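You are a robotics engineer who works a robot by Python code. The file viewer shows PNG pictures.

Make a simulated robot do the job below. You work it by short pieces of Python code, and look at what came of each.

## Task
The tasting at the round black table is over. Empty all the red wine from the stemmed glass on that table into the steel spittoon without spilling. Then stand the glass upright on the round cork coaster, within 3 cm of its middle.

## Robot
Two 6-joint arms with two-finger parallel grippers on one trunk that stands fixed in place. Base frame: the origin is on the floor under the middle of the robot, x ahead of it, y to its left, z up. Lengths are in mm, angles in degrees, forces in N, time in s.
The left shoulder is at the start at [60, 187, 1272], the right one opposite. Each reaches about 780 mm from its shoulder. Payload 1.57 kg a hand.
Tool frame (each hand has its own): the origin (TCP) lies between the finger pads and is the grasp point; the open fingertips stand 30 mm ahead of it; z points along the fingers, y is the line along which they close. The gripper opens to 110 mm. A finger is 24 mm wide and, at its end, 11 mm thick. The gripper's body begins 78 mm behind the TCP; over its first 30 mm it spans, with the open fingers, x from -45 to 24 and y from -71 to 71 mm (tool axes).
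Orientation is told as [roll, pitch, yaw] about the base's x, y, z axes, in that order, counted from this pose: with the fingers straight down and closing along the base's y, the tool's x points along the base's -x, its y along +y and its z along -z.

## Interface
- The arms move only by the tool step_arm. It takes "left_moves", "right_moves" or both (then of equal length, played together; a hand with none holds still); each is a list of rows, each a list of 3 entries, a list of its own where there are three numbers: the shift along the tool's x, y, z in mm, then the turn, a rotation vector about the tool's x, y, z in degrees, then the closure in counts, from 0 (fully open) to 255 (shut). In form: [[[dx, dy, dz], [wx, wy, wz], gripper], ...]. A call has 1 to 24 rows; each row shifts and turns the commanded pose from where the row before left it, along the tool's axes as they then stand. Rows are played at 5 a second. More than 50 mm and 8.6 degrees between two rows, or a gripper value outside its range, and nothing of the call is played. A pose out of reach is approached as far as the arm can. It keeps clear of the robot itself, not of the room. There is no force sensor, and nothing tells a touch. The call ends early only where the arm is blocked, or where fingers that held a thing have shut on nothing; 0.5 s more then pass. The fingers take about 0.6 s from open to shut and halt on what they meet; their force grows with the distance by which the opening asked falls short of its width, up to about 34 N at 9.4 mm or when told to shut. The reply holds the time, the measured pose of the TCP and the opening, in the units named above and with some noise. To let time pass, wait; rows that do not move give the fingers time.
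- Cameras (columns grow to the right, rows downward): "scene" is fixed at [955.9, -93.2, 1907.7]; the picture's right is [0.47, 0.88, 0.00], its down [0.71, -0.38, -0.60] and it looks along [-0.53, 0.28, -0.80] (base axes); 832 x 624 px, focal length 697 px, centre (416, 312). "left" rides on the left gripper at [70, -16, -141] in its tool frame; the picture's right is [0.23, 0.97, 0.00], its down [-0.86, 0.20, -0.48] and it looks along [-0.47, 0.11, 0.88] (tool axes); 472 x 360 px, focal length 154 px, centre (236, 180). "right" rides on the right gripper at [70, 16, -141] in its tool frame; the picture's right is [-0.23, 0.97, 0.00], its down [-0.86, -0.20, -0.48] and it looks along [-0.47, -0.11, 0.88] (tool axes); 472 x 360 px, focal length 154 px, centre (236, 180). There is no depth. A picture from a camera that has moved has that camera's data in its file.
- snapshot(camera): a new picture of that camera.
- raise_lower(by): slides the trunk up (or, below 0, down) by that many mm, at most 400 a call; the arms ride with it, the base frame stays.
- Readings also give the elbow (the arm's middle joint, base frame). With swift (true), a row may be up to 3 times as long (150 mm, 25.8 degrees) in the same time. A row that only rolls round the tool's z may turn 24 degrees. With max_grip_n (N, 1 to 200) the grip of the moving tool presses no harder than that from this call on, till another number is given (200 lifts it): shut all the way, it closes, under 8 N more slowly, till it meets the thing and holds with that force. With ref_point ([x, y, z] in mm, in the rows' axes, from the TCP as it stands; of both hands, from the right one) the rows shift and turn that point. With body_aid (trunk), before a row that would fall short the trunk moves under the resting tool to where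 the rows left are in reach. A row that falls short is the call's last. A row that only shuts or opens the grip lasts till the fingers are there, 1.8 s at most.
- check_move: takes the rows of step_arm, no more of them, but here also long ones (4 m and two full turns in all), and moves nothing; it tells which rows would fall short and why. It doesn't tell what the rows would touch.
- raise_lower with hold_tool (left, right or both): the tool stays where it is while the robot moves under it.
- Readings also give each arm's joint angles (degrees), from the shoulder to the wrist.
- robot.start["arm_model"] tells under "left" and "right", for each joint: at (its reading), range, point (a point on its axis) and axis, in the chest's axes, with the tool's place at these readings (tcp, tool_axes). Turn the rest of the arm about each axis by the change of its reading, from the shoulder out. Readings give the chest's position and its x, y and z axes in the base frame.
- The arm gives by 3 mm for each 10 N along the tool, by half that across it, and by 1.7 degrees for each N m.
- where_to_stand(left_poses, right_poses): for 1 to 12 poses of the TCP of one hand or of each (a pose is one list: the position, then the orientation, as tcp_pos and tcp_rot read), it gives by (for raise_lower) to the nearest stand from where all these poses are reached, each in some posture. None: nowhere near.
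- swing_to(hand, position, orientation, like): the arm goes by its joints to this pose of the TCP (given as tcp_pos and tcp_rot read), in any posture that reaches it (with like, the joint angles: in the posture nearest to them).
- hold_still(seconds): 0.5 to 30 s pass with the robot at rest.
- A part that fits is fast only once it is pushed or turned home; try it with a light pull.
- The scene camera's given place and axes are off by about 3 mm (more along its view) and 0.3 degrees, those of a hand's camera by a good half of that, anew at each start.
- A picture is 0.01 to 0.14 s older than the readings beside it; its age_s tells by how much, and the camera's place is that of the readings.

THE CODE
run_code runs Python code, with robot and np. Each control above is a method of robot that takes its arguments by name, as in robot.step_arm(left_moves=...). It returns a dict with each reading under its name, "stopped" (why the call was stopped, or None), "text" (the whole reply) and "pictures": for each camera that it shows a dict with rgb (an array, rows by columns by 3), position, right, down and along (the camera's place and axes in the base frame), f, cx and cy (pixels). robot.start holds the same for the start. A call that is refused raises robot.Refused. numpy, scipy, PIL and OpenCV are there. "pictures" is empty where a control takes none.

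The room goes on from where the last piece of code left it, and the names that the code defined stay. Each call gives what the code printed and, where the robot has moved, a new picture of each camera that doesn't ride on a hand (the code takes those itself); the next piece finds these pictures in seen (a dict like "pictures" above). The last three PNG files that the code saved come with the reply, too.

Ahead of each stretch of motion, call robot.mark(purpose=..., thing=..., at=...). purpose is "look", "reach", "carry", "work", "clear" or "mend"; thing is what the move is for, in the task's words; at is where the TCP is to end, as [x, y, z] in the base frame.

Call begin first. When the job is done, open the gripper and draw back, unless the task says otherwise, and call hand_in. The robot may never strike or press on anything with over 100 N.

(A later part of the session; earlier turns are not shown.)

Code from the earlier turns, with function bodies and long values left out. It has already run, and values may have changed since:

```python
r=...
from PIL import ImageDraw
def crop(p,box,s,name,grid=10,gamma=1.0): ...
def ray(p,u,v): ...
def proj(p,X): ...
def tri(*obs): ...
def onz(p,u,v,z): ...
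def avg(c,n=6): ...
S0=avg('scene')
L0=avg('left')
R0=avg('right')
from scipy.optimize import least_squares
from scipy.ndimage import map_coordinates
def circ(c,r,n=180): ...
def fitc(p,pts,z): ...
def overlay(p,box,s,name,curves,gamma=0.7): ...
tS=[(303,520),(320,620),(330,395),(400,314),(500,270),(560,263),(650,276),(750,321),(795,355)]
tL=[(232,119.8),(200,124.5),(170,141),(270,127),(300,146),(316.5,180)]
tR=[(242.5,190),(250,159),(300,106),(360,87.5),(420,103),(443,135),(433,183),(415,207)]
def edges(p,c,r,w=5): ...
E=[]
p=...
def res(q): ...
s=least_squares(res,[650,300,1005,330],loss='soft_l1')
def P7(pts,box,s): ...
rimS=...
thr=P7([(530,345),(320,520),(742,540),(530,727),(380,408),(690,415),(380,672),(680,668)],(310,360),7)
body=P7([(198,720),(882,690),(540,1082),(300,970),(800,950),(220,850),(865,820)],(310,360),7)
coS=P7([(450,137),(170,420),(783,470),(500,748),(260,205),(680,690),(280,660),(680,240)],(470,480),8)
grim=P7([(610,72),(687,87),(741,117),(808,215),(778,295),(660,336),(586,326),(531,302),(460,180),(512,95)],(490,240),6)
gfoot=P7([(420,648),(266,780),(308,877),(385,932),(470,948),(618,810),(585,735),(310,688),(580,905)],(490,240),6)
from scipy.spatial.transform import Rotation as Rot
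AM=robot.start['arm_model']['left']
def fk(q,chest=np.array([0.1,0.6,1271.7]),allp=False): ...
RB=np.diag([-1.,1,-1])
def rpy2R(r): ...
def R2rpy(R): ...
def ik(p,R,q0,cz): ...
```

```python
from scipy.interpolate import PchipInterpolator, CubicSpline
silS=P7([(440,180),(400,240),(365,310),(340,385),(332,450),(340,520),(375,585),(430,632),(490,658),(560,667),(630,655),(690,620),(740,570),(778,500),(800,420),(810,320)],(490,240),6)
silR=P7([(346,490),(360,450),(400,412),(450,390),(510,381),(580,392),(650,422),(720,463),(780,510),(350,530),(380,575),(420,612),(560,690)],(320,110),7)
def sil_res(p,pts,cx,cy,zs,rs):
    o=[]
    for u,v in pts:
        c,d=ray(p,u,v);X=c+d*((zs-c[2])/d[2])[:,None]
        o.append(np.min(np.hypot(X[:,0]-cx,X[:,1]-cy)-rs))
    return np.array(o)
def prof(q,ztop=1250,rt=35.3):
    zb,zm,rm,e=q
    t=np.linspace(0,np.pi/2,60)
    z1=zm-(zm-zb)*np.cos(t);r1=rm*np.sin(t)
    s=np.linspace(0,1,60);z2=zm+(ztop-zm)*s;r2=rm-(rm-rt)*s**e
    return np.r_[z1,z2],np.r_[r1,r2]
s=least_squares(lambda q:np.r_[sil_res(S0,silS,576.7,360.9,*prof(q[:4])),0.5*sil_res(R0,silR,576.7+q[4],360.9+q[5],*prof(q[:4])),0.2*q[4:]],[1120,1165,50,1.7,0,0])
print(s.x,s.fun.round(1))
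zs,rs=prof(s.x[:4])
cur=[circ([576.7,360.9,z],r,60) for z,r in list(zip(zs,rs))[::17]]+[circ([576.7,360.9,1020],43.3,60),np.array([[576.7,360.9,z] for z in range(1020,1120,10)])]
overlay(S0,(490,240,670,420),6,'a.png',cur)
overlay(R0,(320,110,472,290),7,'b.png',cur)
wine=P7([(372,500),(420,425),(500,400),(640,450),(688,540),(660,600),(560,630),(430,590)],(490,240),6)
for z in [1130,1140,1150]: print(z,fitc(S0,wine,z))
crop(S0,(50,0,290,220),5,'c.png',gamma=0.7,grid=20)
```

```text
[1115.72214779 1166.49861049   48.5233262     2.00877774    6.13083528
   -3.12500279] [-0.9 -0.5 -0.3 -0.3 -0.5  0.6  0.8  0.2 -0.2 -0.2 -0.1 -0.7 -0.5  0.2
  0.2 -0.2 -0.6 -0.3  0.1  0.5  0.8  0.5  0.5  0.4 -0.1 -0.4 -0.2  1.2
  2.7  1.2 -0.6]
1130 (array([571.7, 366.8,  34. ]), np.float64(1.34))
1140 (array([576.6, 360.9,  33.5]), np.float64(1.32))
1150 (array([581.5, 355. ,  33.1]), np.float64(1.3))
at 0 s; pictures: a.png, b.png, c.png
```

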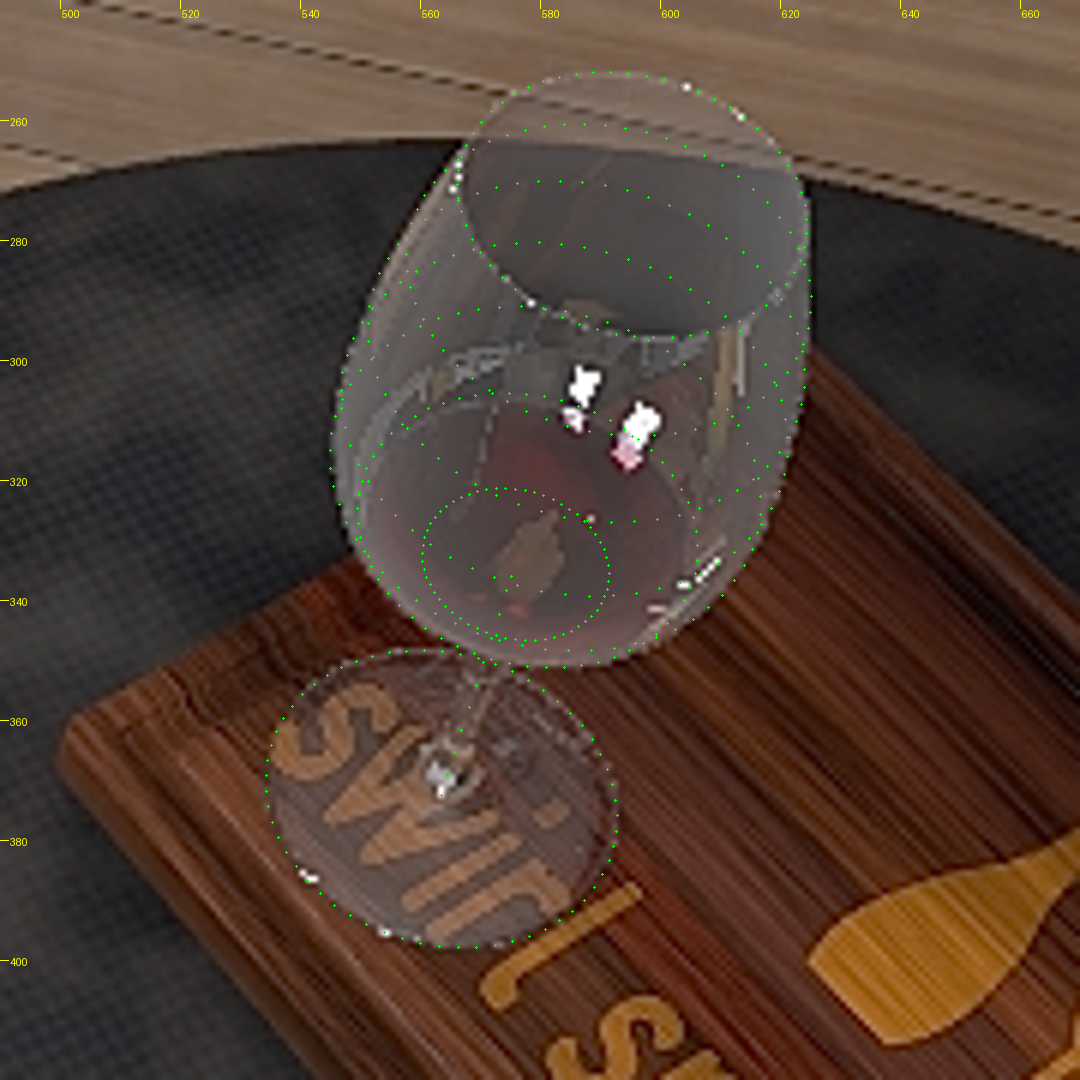

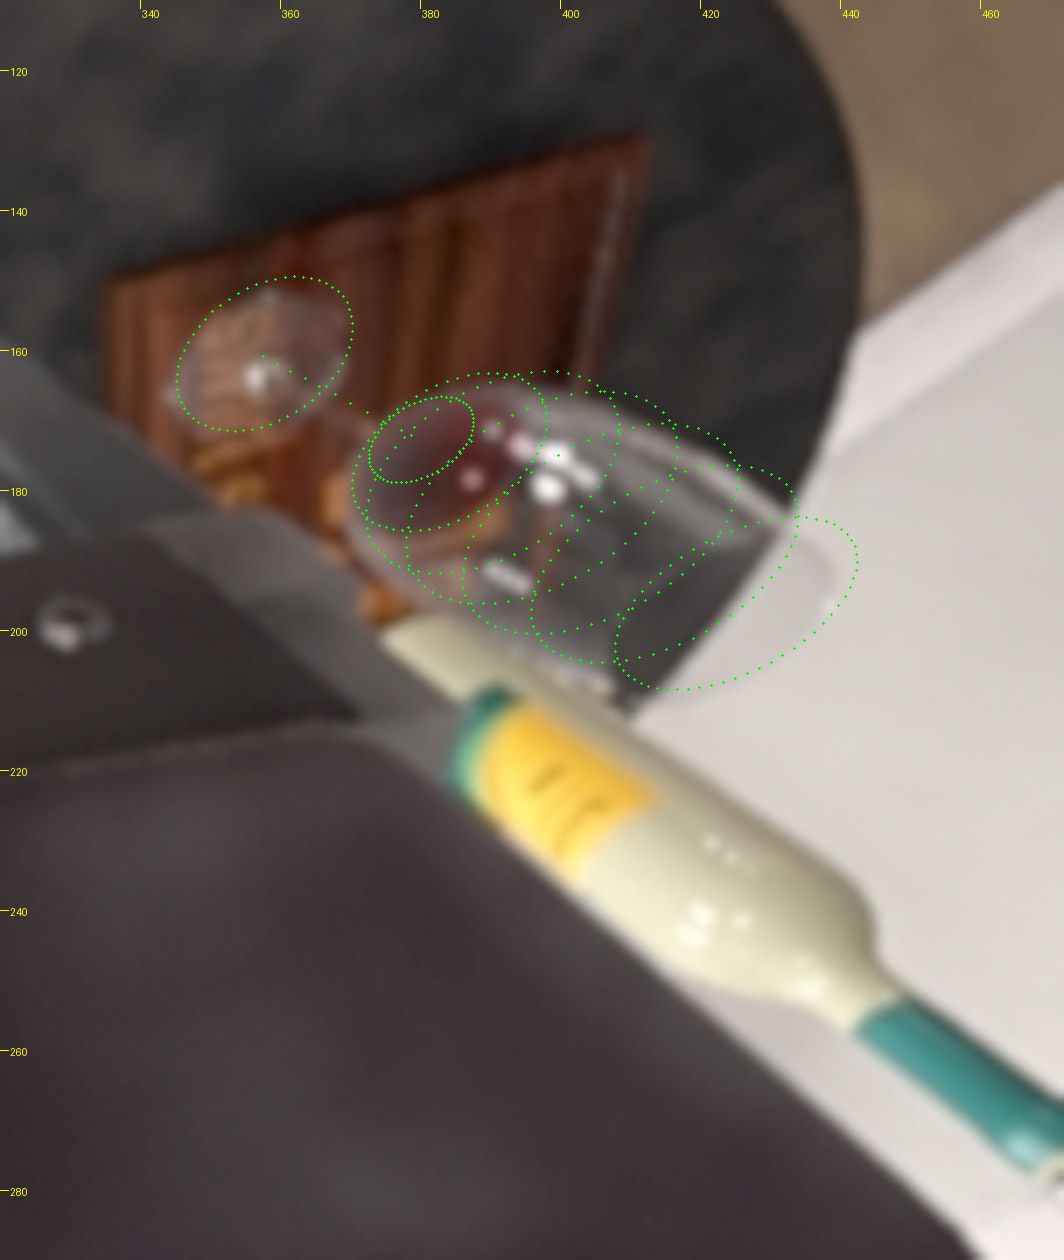

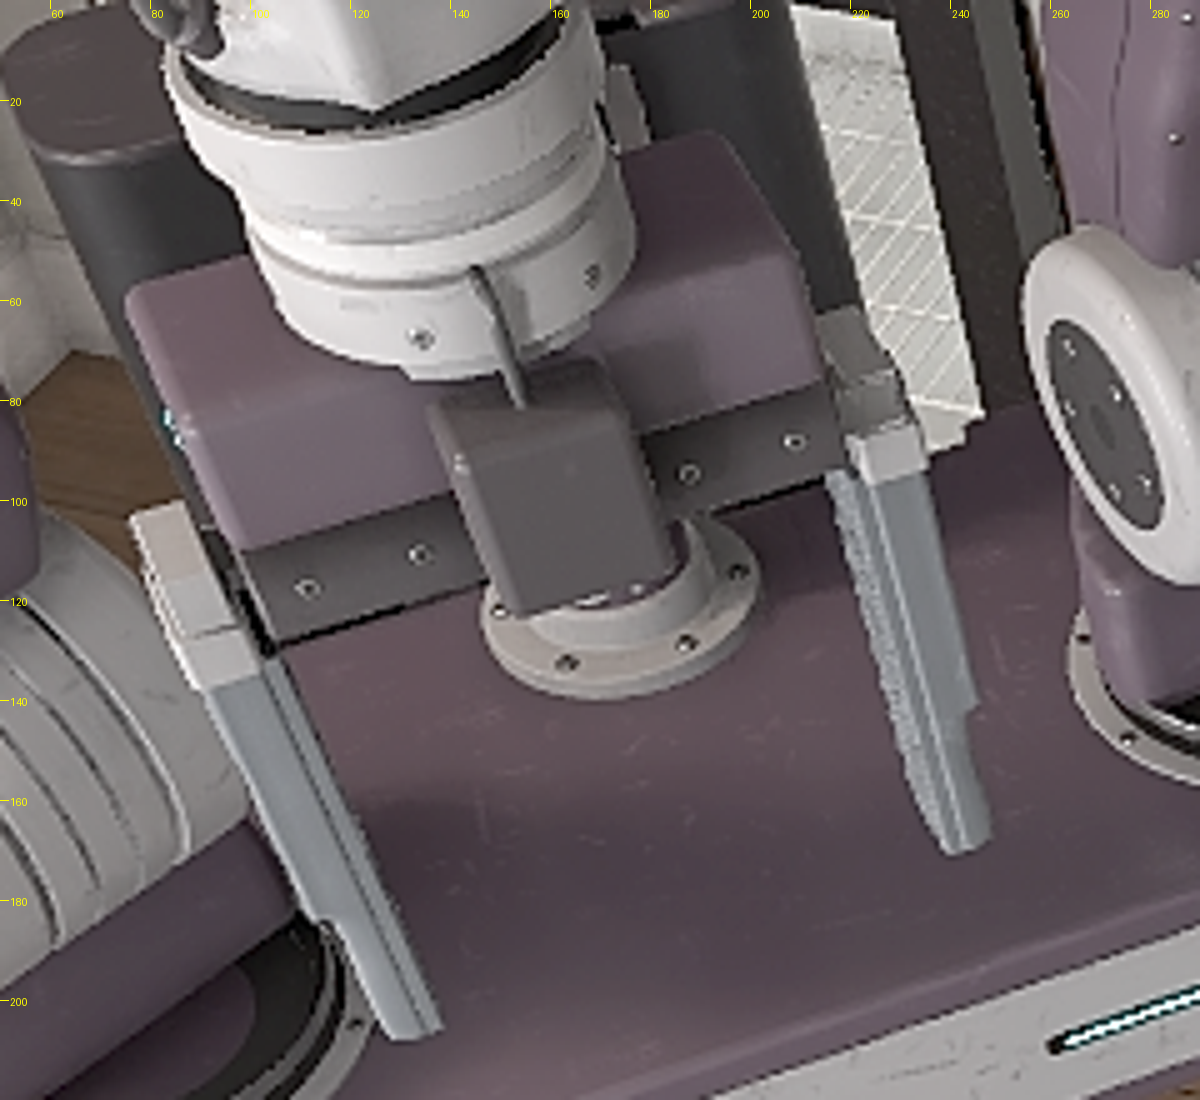

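```python
cs=[]
for z in [1130,1150]:
    q,_=fitc(S0,rimS,z);cs.append(circ([q[0],q[1],z],q[2],90 if z==1150 else 30))
overlay(L0,(150,150,220,210),12,'a.png',cs,gamma=.55)
overlay(R0,(240,150,330,210),10,'b.png',cs,gamma=.55)
SH=np.array([59.6,187.5])
def Rz(a): return Rot.from_euler('z',a,degrees=True).as_matrix()
def Rx(a): return Rot.from_euler('x',a,degrees=True).as_matrix()
def Rt(alpha,yaw): return rpy2R([0,-(90-alpha),yaw])
AL=20;FW=10
def gpose(g,tilt,yaw):
    RG=Rz(yaw)@Rx(tilt);R=RG@Rt(AL,0)
    return np.array(g,float)-FW*R[:,2],R
for cz in [1165,1145]:
    print(cz);q=[18,20,0,140,0,-40,0]
    for al,back,z in [(28,100,1120),(24,70,1105)]:
        q,e=ik(np.r_[SH+(547-back)*np.array([np.cos(.316),np.sin(.316)]),z],Rt(al,18.1),q,cz);print(' pre',q.round(0))
    for g,t,y in [((580,358,1080),0,18),((580,340,1130),0,16),((590,280,1160),30,4),((600,245,1175),60,-4),((605,242,1215),90,-7),((603,215,1262),110,-7),((600,187,1294),125,-7),((620,245,1180),55,-8),((700,215,1130),10,-12),((750,187,1100),0,-17),((750,187,1062),0,-17),((660,214,1100),0,-17)]:
        q,e=ik(*gpose(g,t,y),q,cz);print(' ',g,t,y,q.round(0),round(e,1))
```

```text
1165
 pre [ 18.  11.   0. 141.  -0. -34.   0.]
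 pre [ 18.  20.   0. 138.  -0. -43.   0.]
  (580, 358, 1080) 0 18 [ 18.  33.   0. 125.  -0. -48.   0.] 0.0
  (580, 340, 1130) 0 16 [ 17.  24.   0. 125.  -1. -39.   1.] 0.0
  (590, 280, 1160) 30 4 [  6.  20.   0. 126.  12. -39. -39.] 0.0
  (600, 245, 1175) 60 -4 [ -0.  23.   0. 127.  18. -50. -71.] 0.0
  (605, 242, 1215) 90 -7 [ -0.  23.   0. 126.  15. -61. -98.] 0.0
  (603, 215, 1262) 110 -7 [  -5.   20.    0.  126.   18.  -64. -119.] 0.0
  (600, 187, 1294) 125 -7 [  -8.   18.    0.  125.   19.  -66. -135.] 0.0
  (620, 245, 1180) 55 -8 [  4.  23.   0. 121.   7. -43. -61.] 0.0
  (700, 215, 1130) 10 -12 [  9.  39.   0.  95. -36. -28.  16.] 0.0
  (750, 187, 1100) 0 -17 [  8.  53.   0.  74. -59. -28.  47.] 0.0
  (750, 187, 1062) 0 -17 [  8.  57.   0.  74. -53. -31.  39.] 0.0
  (660, 214, 1100) 0 -17 [ 14.  39.   0. 103. -49. -41.  29.] 0.0
1145
 pre [ 18.   7.   0. 140.  -0. -29.   0.]
 pre [ 18.  16.   0. 137.  -0. -39.   0.]
  (580, 358, 1080) 0 18 [ 18.  30.   0. 124.  -0. -44.   0.] 0.0
  (580, 340, 1130) 0 16 [ 17.  21.   0. 124.  -1. -34.   1.] 0.0
  (590, 280, 1160) 30 4 [  6.  17.   0. 124.  14. -34. -40.] 0.0
  (600, 245, 1175) 60 -4 [ -0.  19.   0. 125.  19. -46. -72.] 0.0
  (605, 242, 1215) 90 -7 [ -0.  20.   0. 125.  16. -56. -99.] 0.0
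  (603, 215, 1262) 110 -7 [  -5.   17.    0.  124.   19.  -60. -121.] 0.0
  (600, 187, 1294) 125 -7 [  -8.   16.    0.  123.   20.  -62. -136.] 0.0
  (620, 245, 1180) 55 -8 [  4.  20.   0. 120.   8. -39. -62.] 0.0
  (700, 215, 1130) 10 -12 [  9.  37.   0.  94. -40. -26.  20.] 0.0
  (750, 187, 1100) 0 -17 [  8.  51.   0.  74. -64. -27.  52.] 0.0
  (750, 187, 1062) 0 -17 [  8.  55.   0.  74. -56. -29.  43.] 0.0
  (660, 214, 1100) 0 -17 [ 14.  36.   0. 103. -52. -39.  33.] 0.0
at 0 s; pictures: a.png, b.png
```

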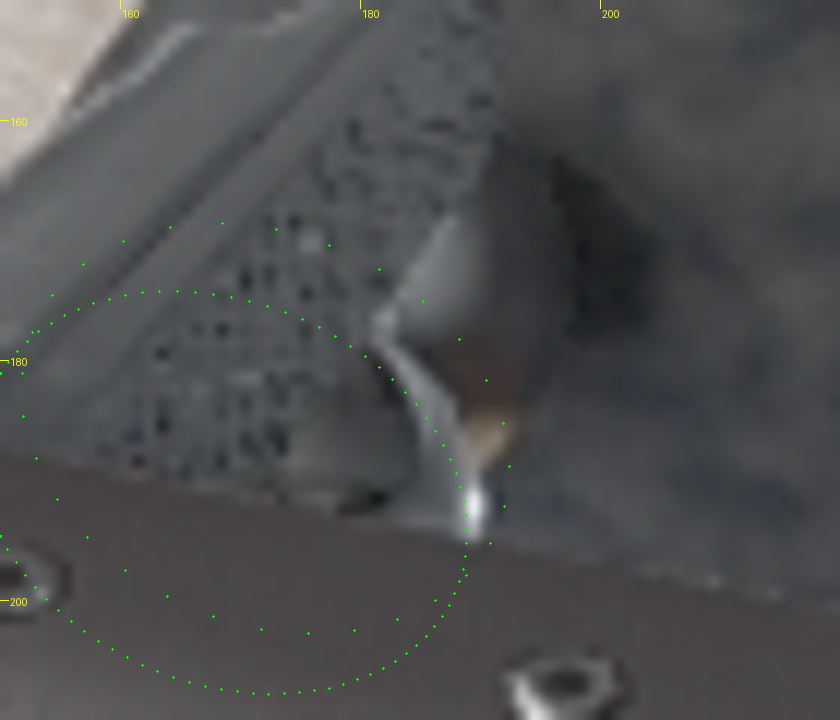

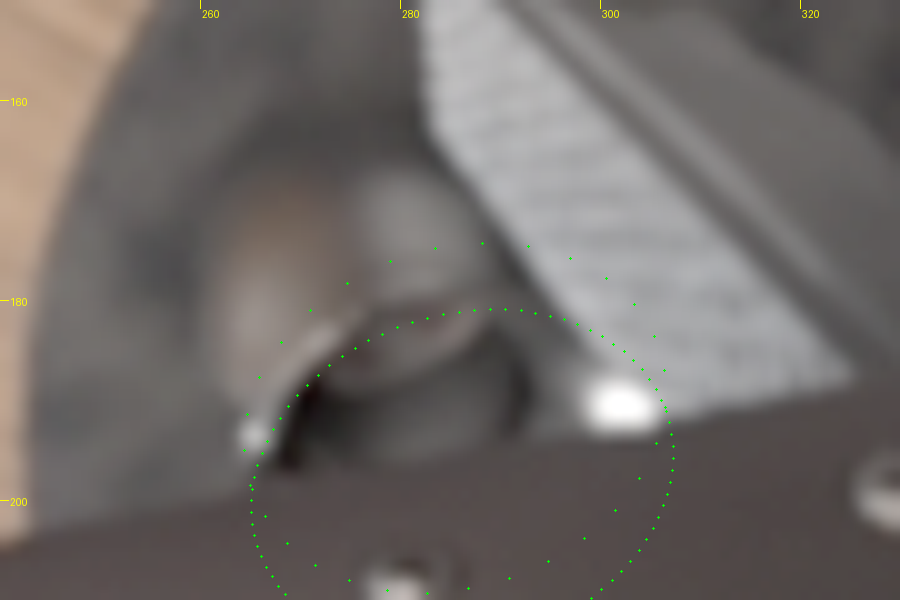

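```python
def state():
    rs=[robot.snapshot(camera='left') for i in range(5)]
    p=np.mean([r['left_tcp_pos'] for r in rs],0)
    R=Rot.from_matrix([rpy2R(r['left_tcp_rot']) for r in rs]).mean().as_matrix()
    return p,R,np.array(rs[0]['left_joint angles']),rs[0]['chest position'][2],np.mean([r['left_finger_gap'] for r in rs])
def mkrows(p,R,poses,grip):
    rows=[]
    for i,(p2,R2) in enumerate(poses):
        g=grip[i] if hasattr(grip,'__len__') else grip
        rows.append([(R.T@(p2-p)).round(3).tolist(),Rot.from_matrix(R.T@R2).as_rotvec(degrees=True).round(3).tolist(),int(g)])
        p,R=p2,R2
    return rows
def rowmax(rows): return max(np.linalg.norm(r[0]) for r in rows),max(np.linalg.norm(r[1]) for r in rows)
def ease(n,a=0.25,b=0.25):
    t=(np.arange(n)+.5)/n
    v=np.minimum(1,np.minimum(t/a if a else 1,(1-t)/b if b else 1))*np.ones(n);return np.cumsum(v)/v.sum()
print(state())
G=np.array([580,358.]);yawG=np.degrees(np.arctan2(*(G-SH)[::-1]));rG=np.linalg.norm(G-SH)
def polar(r,yaw,z): return np.r_[SH+r*np.array([np.cos(np.radians(yaw)),np.sin(np.radians(yaw))]),z]
pre=polar(rG-100,yawG,1122)
robot.mark(purpose='reach',thing='stemmed glass',at=pre.round().tolist())
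r=robot.raise_lower(by=-110);print(r['text'])
p,R,q,cz,gap=state()
r0=np.linalg.norm(p[:2]-SH);y0=np.degrees(np.arctan2(*(p[:2]-SH)[::-1]))
roll0=Rot.from_matrix(Rt(90,y0).T@R).as_rotvec()
poses=[]
for s in ease(14):
    y=y0+(yawG-y0)*s
    poses.append((polar(r0+(rG-100-r0)*np.sin(s*np.pi/2),y,p[2]+(1122-p[2])*s),Rt(90-62*s,y)@Rot.from_rotvec(roll0*(1-s)).as_matrix()))
qq=q
for pp,RR in poses:
    qq,e=ik(pp,RR,qq,cz);print(pp.round(),qq.round(),round(e,1))
rows=mkrows(p,R,poses,0);print(rowmax(rows))
print(robot.check_move(left_moves=rows)['text'])
R1=avg('right')
```

```text
Traceback (most recent call last):
  File "code8", line 17, in <module>
    print(state())
          ~~~~~^^
  File "code8", line 3, in state
    p=np.mean([r['left_tcp_pos'] for r in rs],0)
               ~^^^^^^^^^^^^^^^^
KeyError: 'left_tcp_pos'
at 0 s; pictures: none, as the robot has not moved
```

```python
r=robot.snapshot(camera='left');print(r.keys(),r['text'])
r=robot.check_move(left_moves=[[[0,0,1],[0,0,0],0]]);print(r.keys(),r['text'])
```

```text
dict_keys(['stopped', 'text', 'taken', 'pictures']) taken
dict_keys(['stopped', 'text', 'every row is in reach', 'pictures']) every row is in reach
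at 0 s; pictures: scene
```

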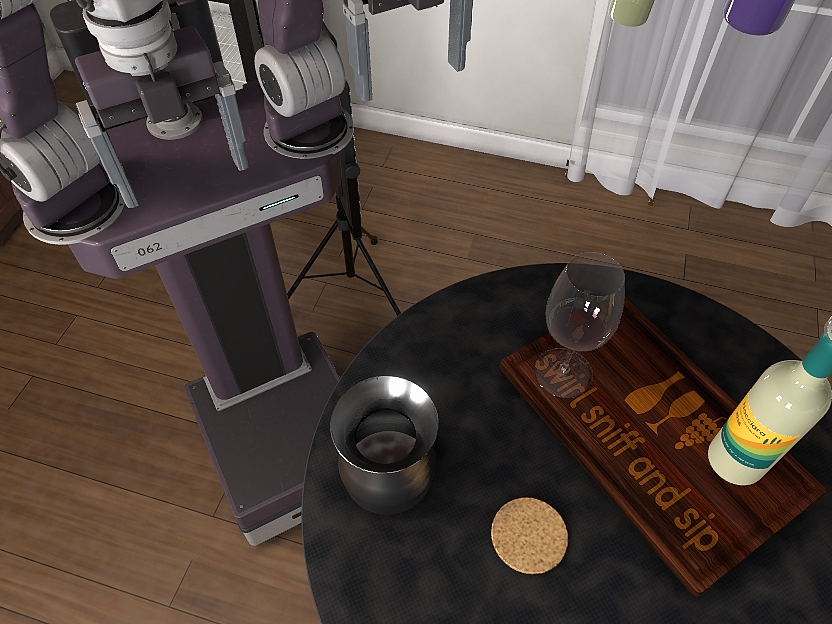

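```python
def state(r):
    return np.array(r['left_tcp_pos'],float),rpy2R(r['left_tcp_rot']),np.array(r['left_joint angles']),r['chest position'][2],r['left_finger_gap']
G=np.array([580,358.]);yawG=np.degrees(np.arctan2(*(G-SH)[::-1]));rG=np.linalg.norm(G-SH)
def polar(r,yaw,z): return np.r_[SH+r*np.array([np.cos(np.radians(yaw)),np.sin(np.radians(yaw))]),z]
pre=polar(rG-100,yawG,1122)
robot.mark(purpose='reach',thing='stemmed glass',at=pre.round().tolist())
last=robot.raise_lower(by=-110);print(last['text'])
p,R,q,cz,gap=state(last)
r0=np.linalg.norm(p[:2]-SH);y0=np.degrees(np.arctan2(*(p[:2]-SH)[::-1]))
roll0=Rot.from_matrix(Rt(90,y0).T@R).as_rotvec()
poses=[]
for s in ease(14):
    y=y0+(yawG-y0)*s
    poses.append((polar(r0+(rG-100-r0)*np.sin(s*np.pi/2),y,p[2]+(1122-p[2])*s),Rt(90-62*s,y)@Rot.from_rotvec(roll0*(1-s)).as_matrix()))
qq=q
for pp,RR in poses:
    qq,e=ik(pp,RR,qq,cz);print(pp.round(),qq.round(),round(e,1))
rows=mkrows(p,R,poses,0);print(rowmax(rows))
print(robot.check_move(left_moves=rows)['text'])
R1=avg('right');L1=avg('left')
```

```text
t: 1.9
left_tcp_pos: [333.2, 234.1, 1331.9]
left_tcp_rot: [-0.1, 0.1, 0.0]
left_finger_gap: 109.9
left_joint angles: [9.6, 5.3, 0.0, 61.0, 0.0, 113.7, -9.6]
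left_elbow: [118.4, 195.3, 1444.5]
right_tcp_pos: [341.2, -44.0, 1303.5]
right_tcp_rot: [-0.2, 0.1, 0.0]
right_finger_gap: 109.9
right_joint angles: [-27.0, 10.8, 0.0, 61.2, 0.0, 108.1, 27.0]
right_elbow: [135.4, -150.3, 1436.9]
trunk travel left (down, up): [-690.0, 300.0]
chest position: [-0.1, 0.7, 1161.4]
chest axes: [[1.0, 0.0, -0.0005], [0.0, 1.0, -0.0006], [0.0005, 0.0006, 1.0]]
[ 337.  235. 1329.] [ 10.   5.   0.  62.   0. 112. -10.] 0.0
[ 347.  239. 1321.] [ 10.   4.   0.  65.   0. 107.  -9.] 0.0
[ 364.  245. 1306.] [11.  3.  0. 71.  0. 99. -9.] 0.0
[ 387.  254. 1287.] [12.  1.  0. 80.  0. 87. -8.] 0.0
[ 409.  264. 1267.] [12. -1.  0. 88.  0. 74. -7.] 0.0
[ 428.  273. 1247.] [13. -2.  0. 95.  0. 62. -6.] 0.0
[ 446.  283. 1227.] [ 14.  -3.   0. 103.   0.  48.  -5.] 0.0
[ 460.  293. 1207.] [ 15.  -3.   0. 111.   0.  35.  -4.] 0.0
[ 472.  302. 1187.] [ 16.  -2.   0. 119.   0.  21.  -3.] 0.0
[ 480.  310. 1167.] [ 16.  -0.   0. 126.   1.   6.  -3.] 0.0
[ 484.  318. 1148.] [ 17.   3.   0. 133.  -0. -10.  -1.] 0.0
[ 485.  323. 1133.] [ 18.   6.   0. 137.  -0. -22.  -0.] 0.0
[ 485.  326. 1125.] [ 18.   9.   0. 140.  -0. -30.  -0.] 0.0
[ 485.  327. 1122.] [ 18.  10.   0. 141.  -0. -32.   0.] 0.0
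(np.float64(31.75186074862385), np.float64(6.118224415629097))
every row is in reach
at 2 s; pictures: scene
```

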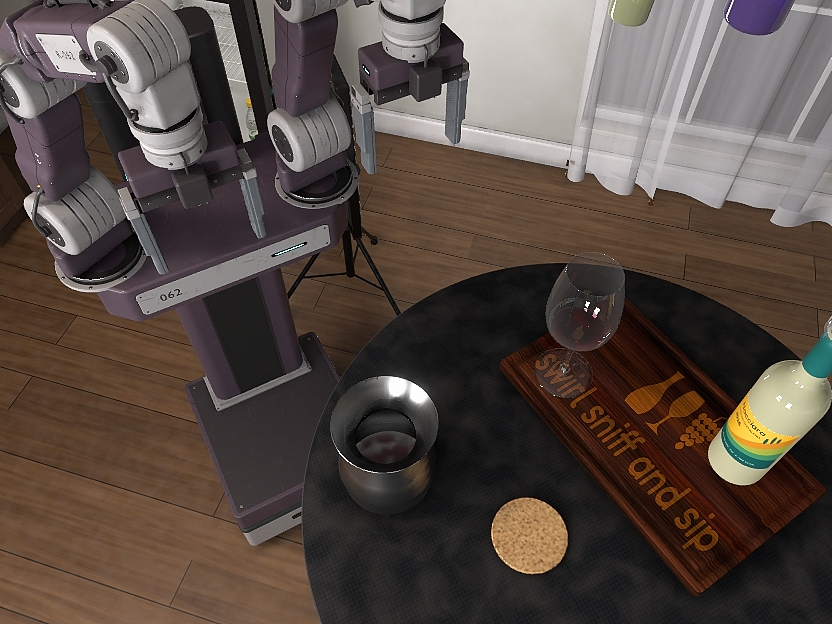

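```python
last=robot.step_arm(left_moves=rows);print(last['text'])
L2=avg('left');S2=avg('scene');R2=avg('right')
cur=[circ([580,358,1017],43.3,60),np.array([[580,358,z] for z in range(1020,1120,10)])]
overlay(L2,(0,0,472,360),3,'a.png',cur)
crop(L2,(170,90,320,230),7,'b.png',gamma=.7)
crop(R2,(236,0,472,300),4,'c.png',gamma=.7,grid=20)
```

```text
t: 5.6
left_tcp_pos: [484.4, 326.2, 1121.6]
left_tcp_rot: [0.4, -61.9, 17.9]
left_finger_gap: 109.9
left_joint angles: [17.8, 9.0, 0.0, 141.3, 1.0, -32.3, -0.8]
left_elbow: [136.2, 209.5, 1438.1]
right_tcp_pos: [342.3, -44.1, 1302.4]
right_tcp_rot: [-0.2, 0.2, 0.0]
right_finger_gap: 109.9
right_joint angles: [-26.9, 10.8, 0.0, 61.3, 0.0, 108.0, 26.9]
right_elbow: [135.4, -150.3, 1436.9]
left joints allow a turn about the tool's z of: [170.0, -170.0]
trunk travel left (down, up): [-690.0, 300.0]
chest position: [0.1, 0.7, 1161.4]
chest axes: [[1.0, 0.0, -0.0007], [0.0, 1.0, -0.0006], [0.0007, 0.0006, 1.0]]
at 6 s; pictures: scene, a.png, b.png, c.png
```

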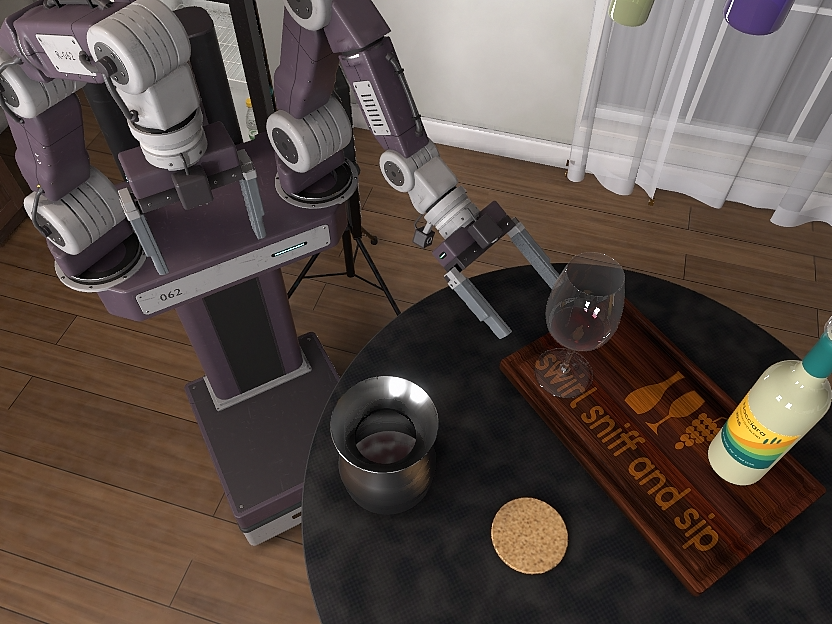

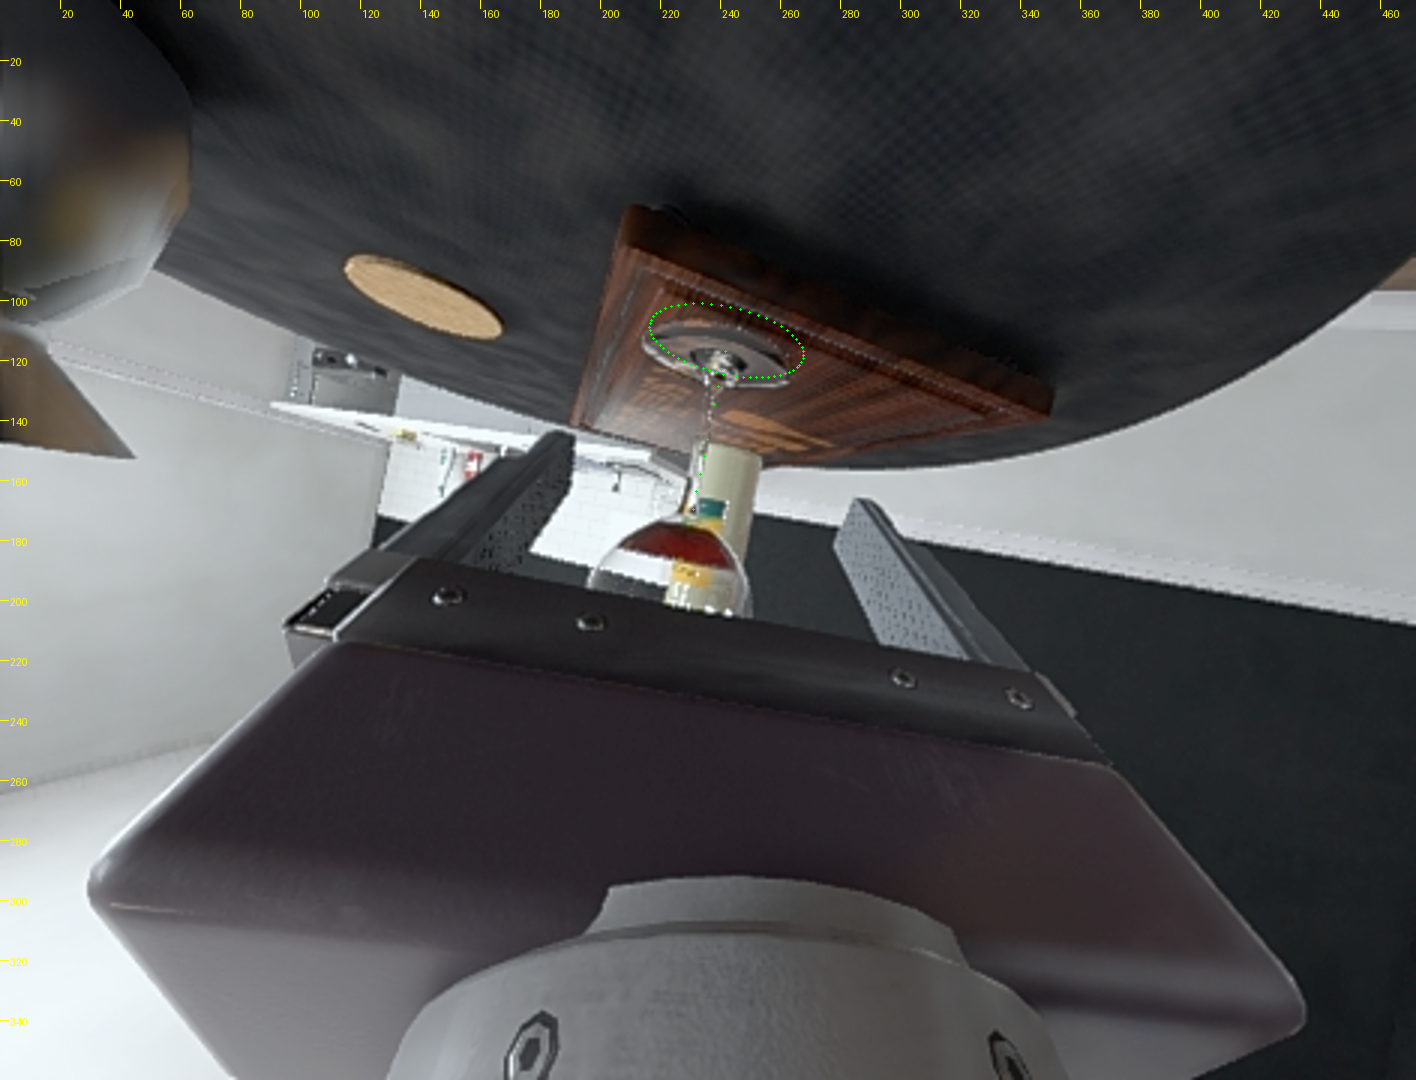

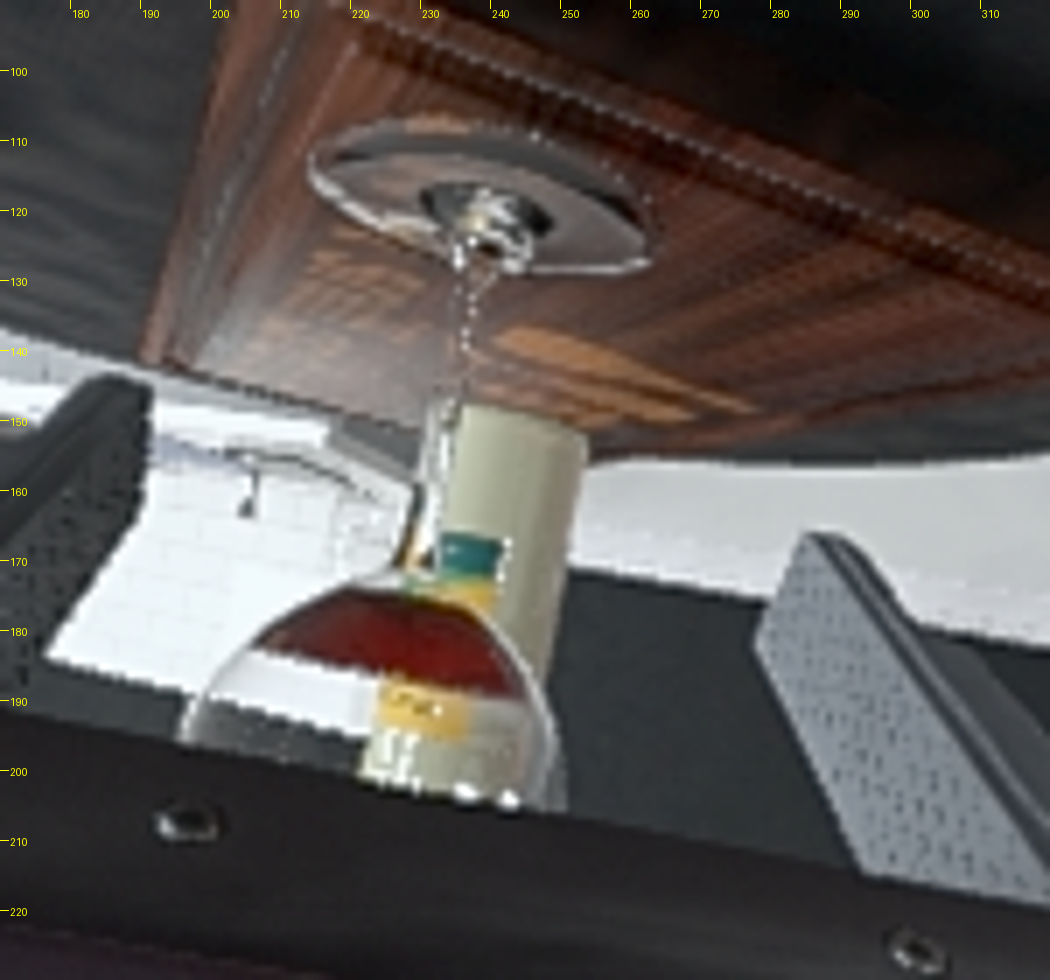

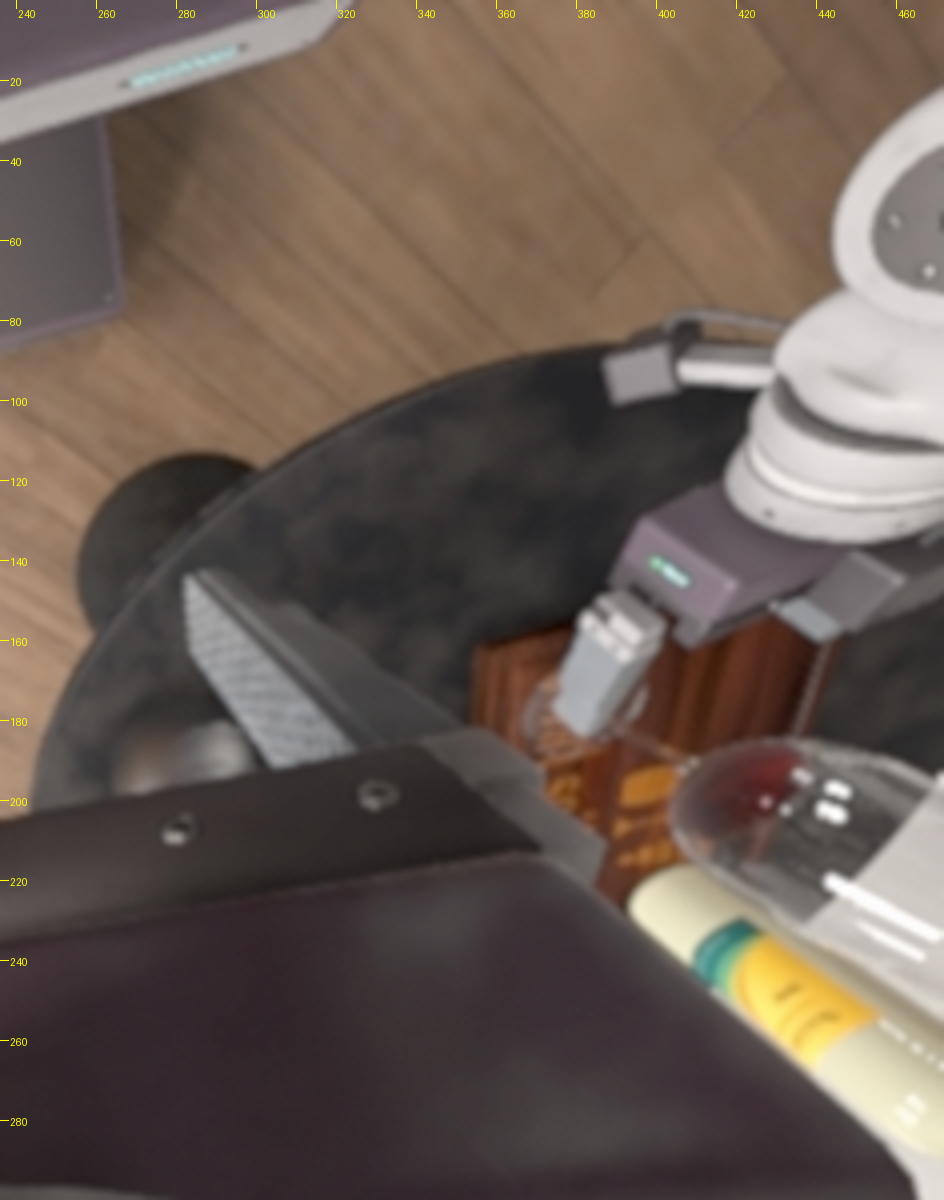

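```python
p,R,q,cz,gap=state(last)
tips=np.array([p+R@np.array([x,y,30]) for x in(-12,12) for y in(-55,55,-66,66)])
pr=np.array(last['right_tcp_pos']);Rr=rpy2R(last['right_tcp_rot'])
tipsr=np.array([pr+Rr@np.array([x,y,30]) for x in(-12,12) for y in(-55,55,-66,66)])
overlay(S2,(130,180,540,350),4,'a.png',[tips,tipsr])
crop(L2,(0,70,180,170),8,'b.png',gamma=.7)
overlay(L2,(170,95,300,200),10,'c.png',[tips])
print(L2['position'])
```

```text
[ 339.9  261.2 1126. ]
at 6 s; pictures: a.png, b.png, c.png
```

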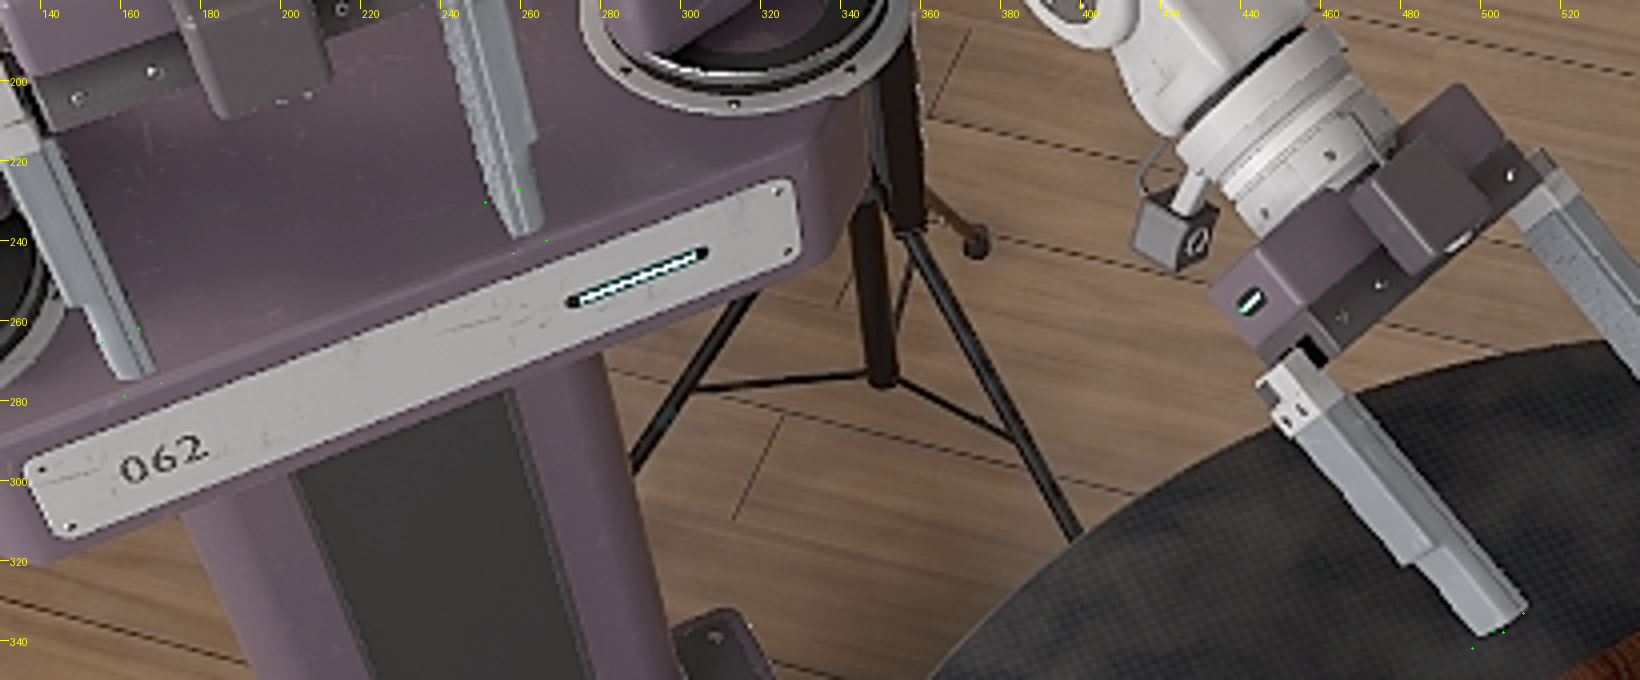

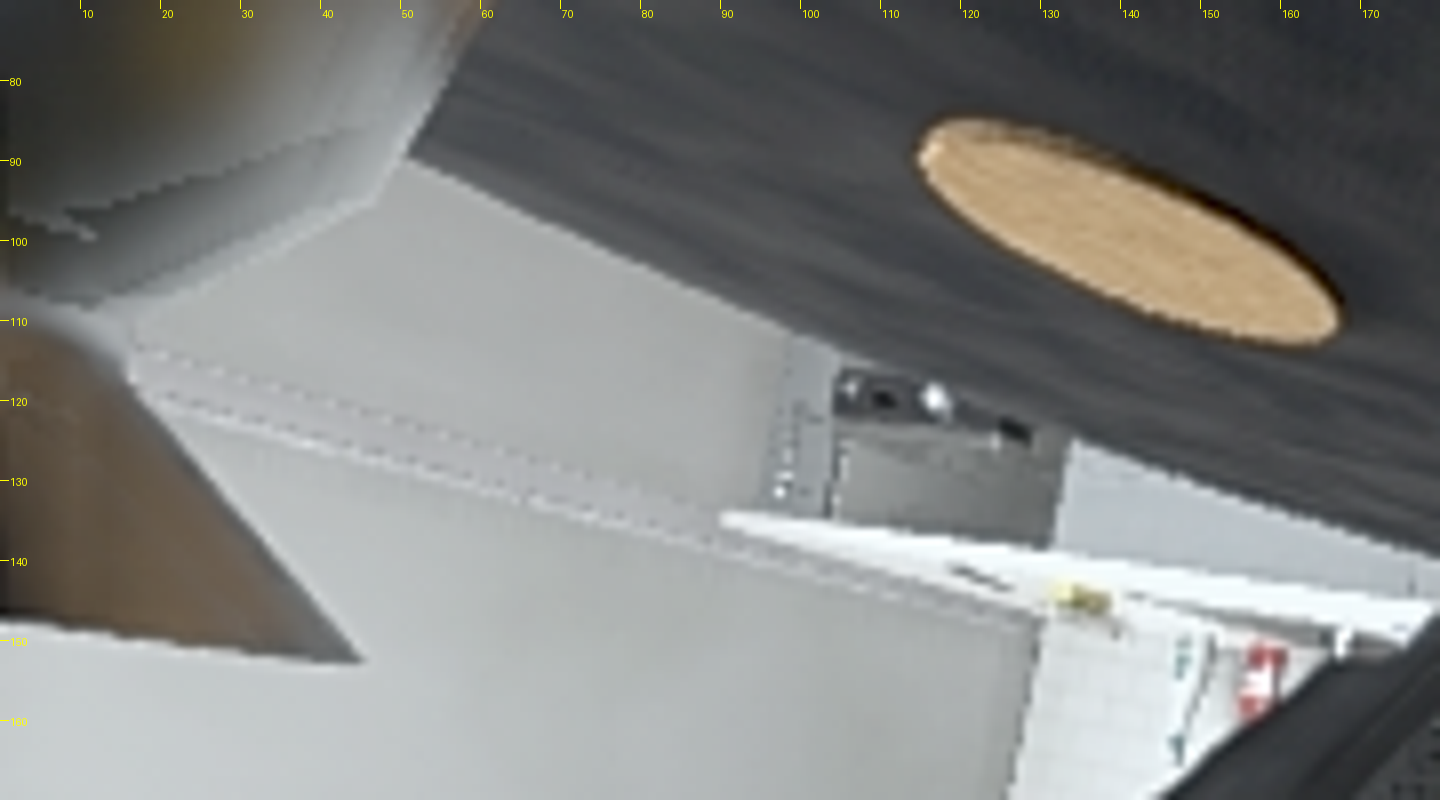

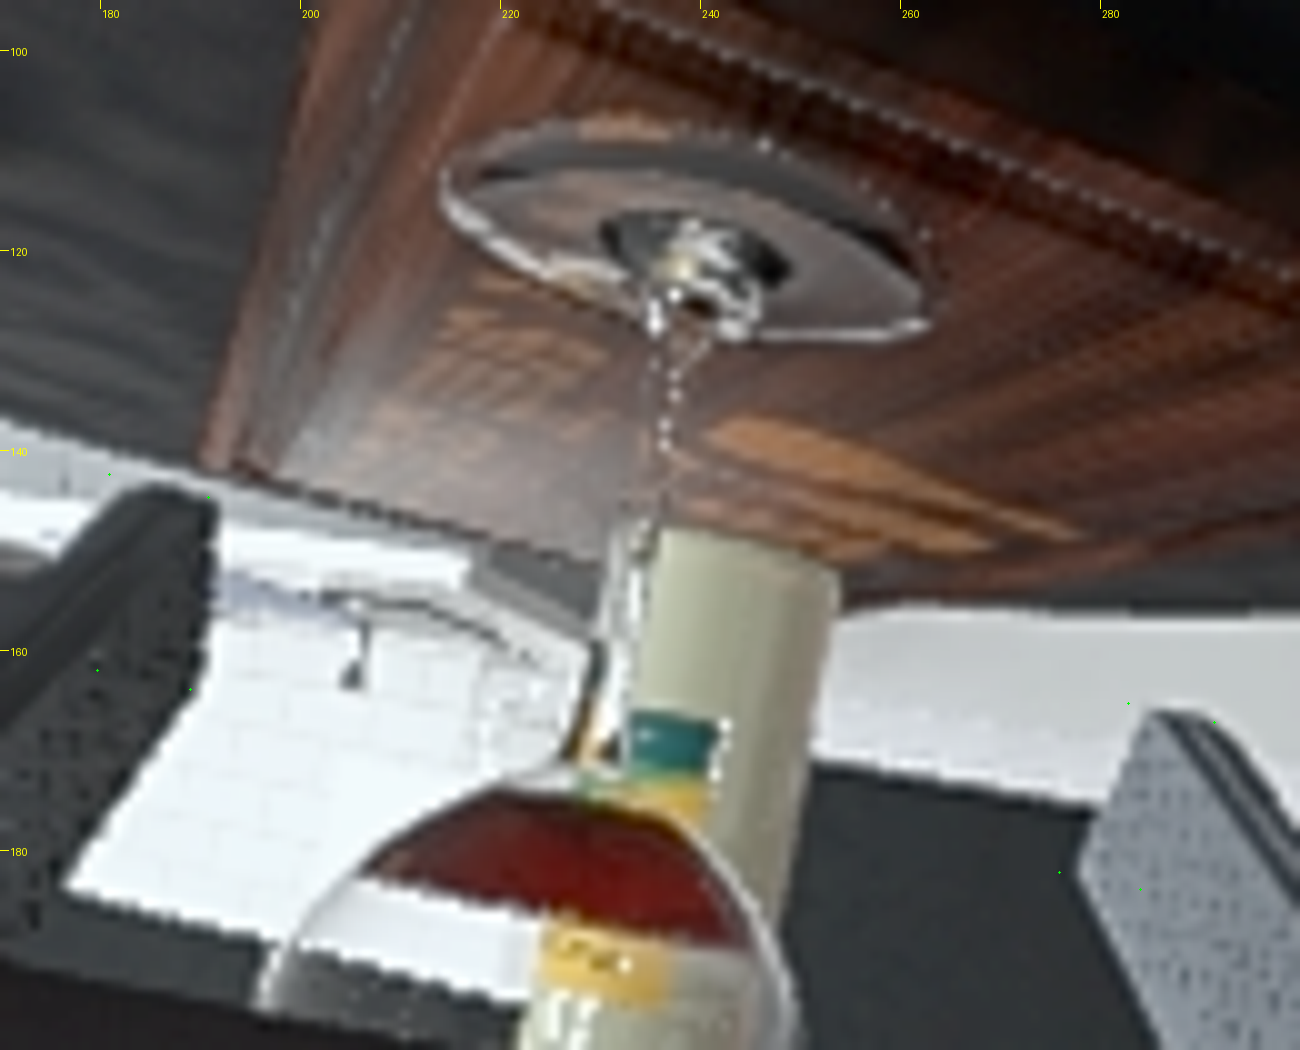

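```python
def corr(p,d):
    M=np.stack([p['right'],p['down'],p['along']],1)
    M2=M@Rot.from_rotvec(d[3:],degrees=True).as_matrix()
    o=dict(p);o['position']=np.array(p['position'])+M@d[:3];o['right'],o['down'],o['along']=M2.T
    return o
def cdist(p,c,r,pts):
    C=circ(c,r,360);ok=(C-p['position'])@p['along']>10
    U=proj(p,C);A=U;B=np.roll(U,-1,0);ok=ok&np.roll(ok,-1);A=A[ok];B=B[ok]
    pts=np.asarray(pts,float);D=B-A
    W=pts[:,None]-A[None];t=np.clip((W*D).sum(2)/(D*D).sum(1),0,1)
    dd=np.linalg.norm(W-t[...,None]*D,axis=2);k=dd.argmin(1);i=np.arange(len(pts))
    sg=np.sign(W[i,k,0]*D[k,1]-W[i,k,1]*D[k,0])
    return dd[i,k]*sg
footL=P7([(440,185),(480,140),(560,119),(660,117),(765,143),(865,185),(927,236),(933,320),(870,340),(790,339),(560,288),(470,235)],(170,95),10)
coL=P7([(917,160),(950,205),(1020,255),(1100,297),(1200,334),(1300,346),(1340,320),(1300,265),(1220,215),(1130,175),(1030,143),(960,133)],(0,70),8)
rimL=P7([(5,620),(100,632),(200,647),(300,659),(366,663)],(0,70),8)
tL2=P7([(420,162),(600,246),(780,326),(1090,441),(1250,497),(1420,552)],(0,70),8)+P7([(920,605),(1100,613),(1280,611)],(170,95),10)+P7([(1200,404),(1300,352),(1400,270)],(0,0),3)
stemL=P7([(655,440),(628,570),(610,690)],(170,95),10)
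bowlL=P7([(256,995),(290,935),(345,875),(420,820),(490,785),(680,812),(735,880),(775,950),(798,1020)],(170,95),10)
tipL=[((12,-55,30),(191.8,145.2)),((-12,-55,30),(190,163.8)),((12,55,30),(284.8,166.2)),((-12,55,30),(277.8,182))]
p2,Rm2=p.copy(),R.copy()
def res(x):
    s=corr(S0,x[:6]);l0=corr(L0,x[6:12]);l2=corr(L2,x[6:12]);r0=corr(R0,x[12:18])
    gx,gy,fz,fr,rz,rr,zb,zm,rm=x[18:27];co=x[27:31];sp=x[31:35];tb=x[35:39]
    pf=prof([zb,zm,rm,2],rz,rr)
    o=[x[:6]/[3,3,5,.3,.3,.3],x[6:12]/[1.8,1.8,2.5,.2,.2,.2],x[12:18]/[1.8,1.8,2.5,.2,.2,.2]]
    o+=[cdist(s,[gx,gy,fz],fr,gfoot)/.7,cdist(l2,[gx,gy,fz],fr,footL)/.8,cdist(s,[gx,gy,rz],rr,grim)/.5]
    o+=[sil_res(s,silS,gx,gy,*pf)/1,sil_res(r0,silR[:10],gx,gy,*pf)/2]
    o+=[cdist(s,co[:3],co[3],coS)/.7,cdist(l2,co[:3],co[3],coL)/.7,cdist(s,sp[:3],sp[3],rimS)/.7,cdist(l2,sp[:3],sp[3],rimL[:4])/.7]
    U=proj(l2,circ(sp[:3],sp[3],360));o+=[[(U[:,0].max()-45.8)/.8]]
    o+=[cdist(s,tb[:3],tb[3],E[0][1][::4])/1,cdist(l0,tb[:3],tb[3],E[1][1][::6])/1,cdist(r0,tb[:3],tb[3],E[2][1][::8])/1,cdist(l2,tb[:3],tb[3],tL2)/.7]
    A,B=proj(l2,[[gx,gy,1030],[gx,gy,1110]])
    o+=[[(u-(A[0]+(B[0]-A[0])*(v-A[1])/(B[1]-A[1])))/.6 for u,v in stemL]]
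    for t,uv in tipL:o+=[(proj(l2,p2+Rm2@np.array(t))-uv)/.6]
    o+=[(proj(s,p2+Rm2@np.array([-12,-55,30]))-[511.8,331.3])/1,(proj(s,pr+Rr@np.array([-12,-55,30]))-[168.7,272.5])/2,(proj(s,pr+Rr@np.array([-12,55,30]))-[258,239.5])/2]
    return np.concatenate(o)
x0=np.r_[np.zeros(18),581,356,1025,43,1252,35,1118,1168,48.5,751,186,1000,50,585,63,1145,67,740,304,995,402]
s=least_squares(res,x0,loss='soft_l1',diff_step=None,x_scale='jac');X=s.x
sd=np.sqrt(np.diag(np.linalg.inv(s.jac.T@s.jac)))
np.set_printoptions(suppress=True,linewidth=160)
for n,a,b in [('scene',0,6),('left',6,12),('right',12,18),('glass',18,27),('coaster',27,31),('spit',31,35),('table',35,39)]:print(n,X[a:b].round(2),sd[a:b].round(1))
print(np.std(s.fun),s.fun[-17:].round(1))
l2=corr(L2,X[6:12]);g=X[18:20]
for u,v in bowlL+stemL+P7([(585,755),(685,350),(360,875),(748,948),(580,795)],(170,95),10):
    o,d=ray(l2,u,v);t=((g-o[:2])@d[:2])/(d[:2]@d[:2]);Q=o+t*d;print(round(Q[2],1),round(np.linalg.norm(Q[:2]-g),1))
```

```text
scene [ 1.28 -0.37  4.07 -0.24 -0.11 -0.  ] [2.3 2.4 3.7 0.1 0.1 0.2]
left [-1.22 -0.48  0.39 -0.08 -0.1   0.  ] [0.7 0.7 1.  0.2 0.2 0.1]
right [ 0.13  1.81  0.68 -0.01  0.07  0.11] [1.5 2.  2.  0.2 0.1 0.2]
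glass [ 581.69  354.3  1025.38   42.68 1253.63   34.69 1121.86 1169.27   47.73] [1.2 0.8 0.8 0.4 1.2 0.3 2.9 3.3 0.4]
coaster [751.24 185.41 995.12  50.42] [1.7 1.  1.1 0.4]
spit [ 586.93   61.5  1143.75   66.41] [1.4 1.  1.1 0.4]
table [740.83 306.65 987.5  406.48] [2.1 1.4 1.8 1.8]
0.5813082184084998 [-0.6 -0.7  0.3  0.5 -0.6  0.4  0.6 -0.9 -1.2 -0.9  0.8  0.1 -0.4  0.4  0.3 -0.1  0.4]
1161.2 46.4
1150.8 43.0
1139.7 36.4
1128.5 26.2
1120.5 16.1
1118.6 15.9
1127.9 27.1
1138.0 35.9
1148.4 41.9
1058.3 0.6
1080.6 0.7
1100.9 0.3
1112.4 1.6
1042.5 1.3
1139.2 34.0
1138.6 31.5
1119.1 1.1
at 6 s; pictures: none, as the robot has not moved
```

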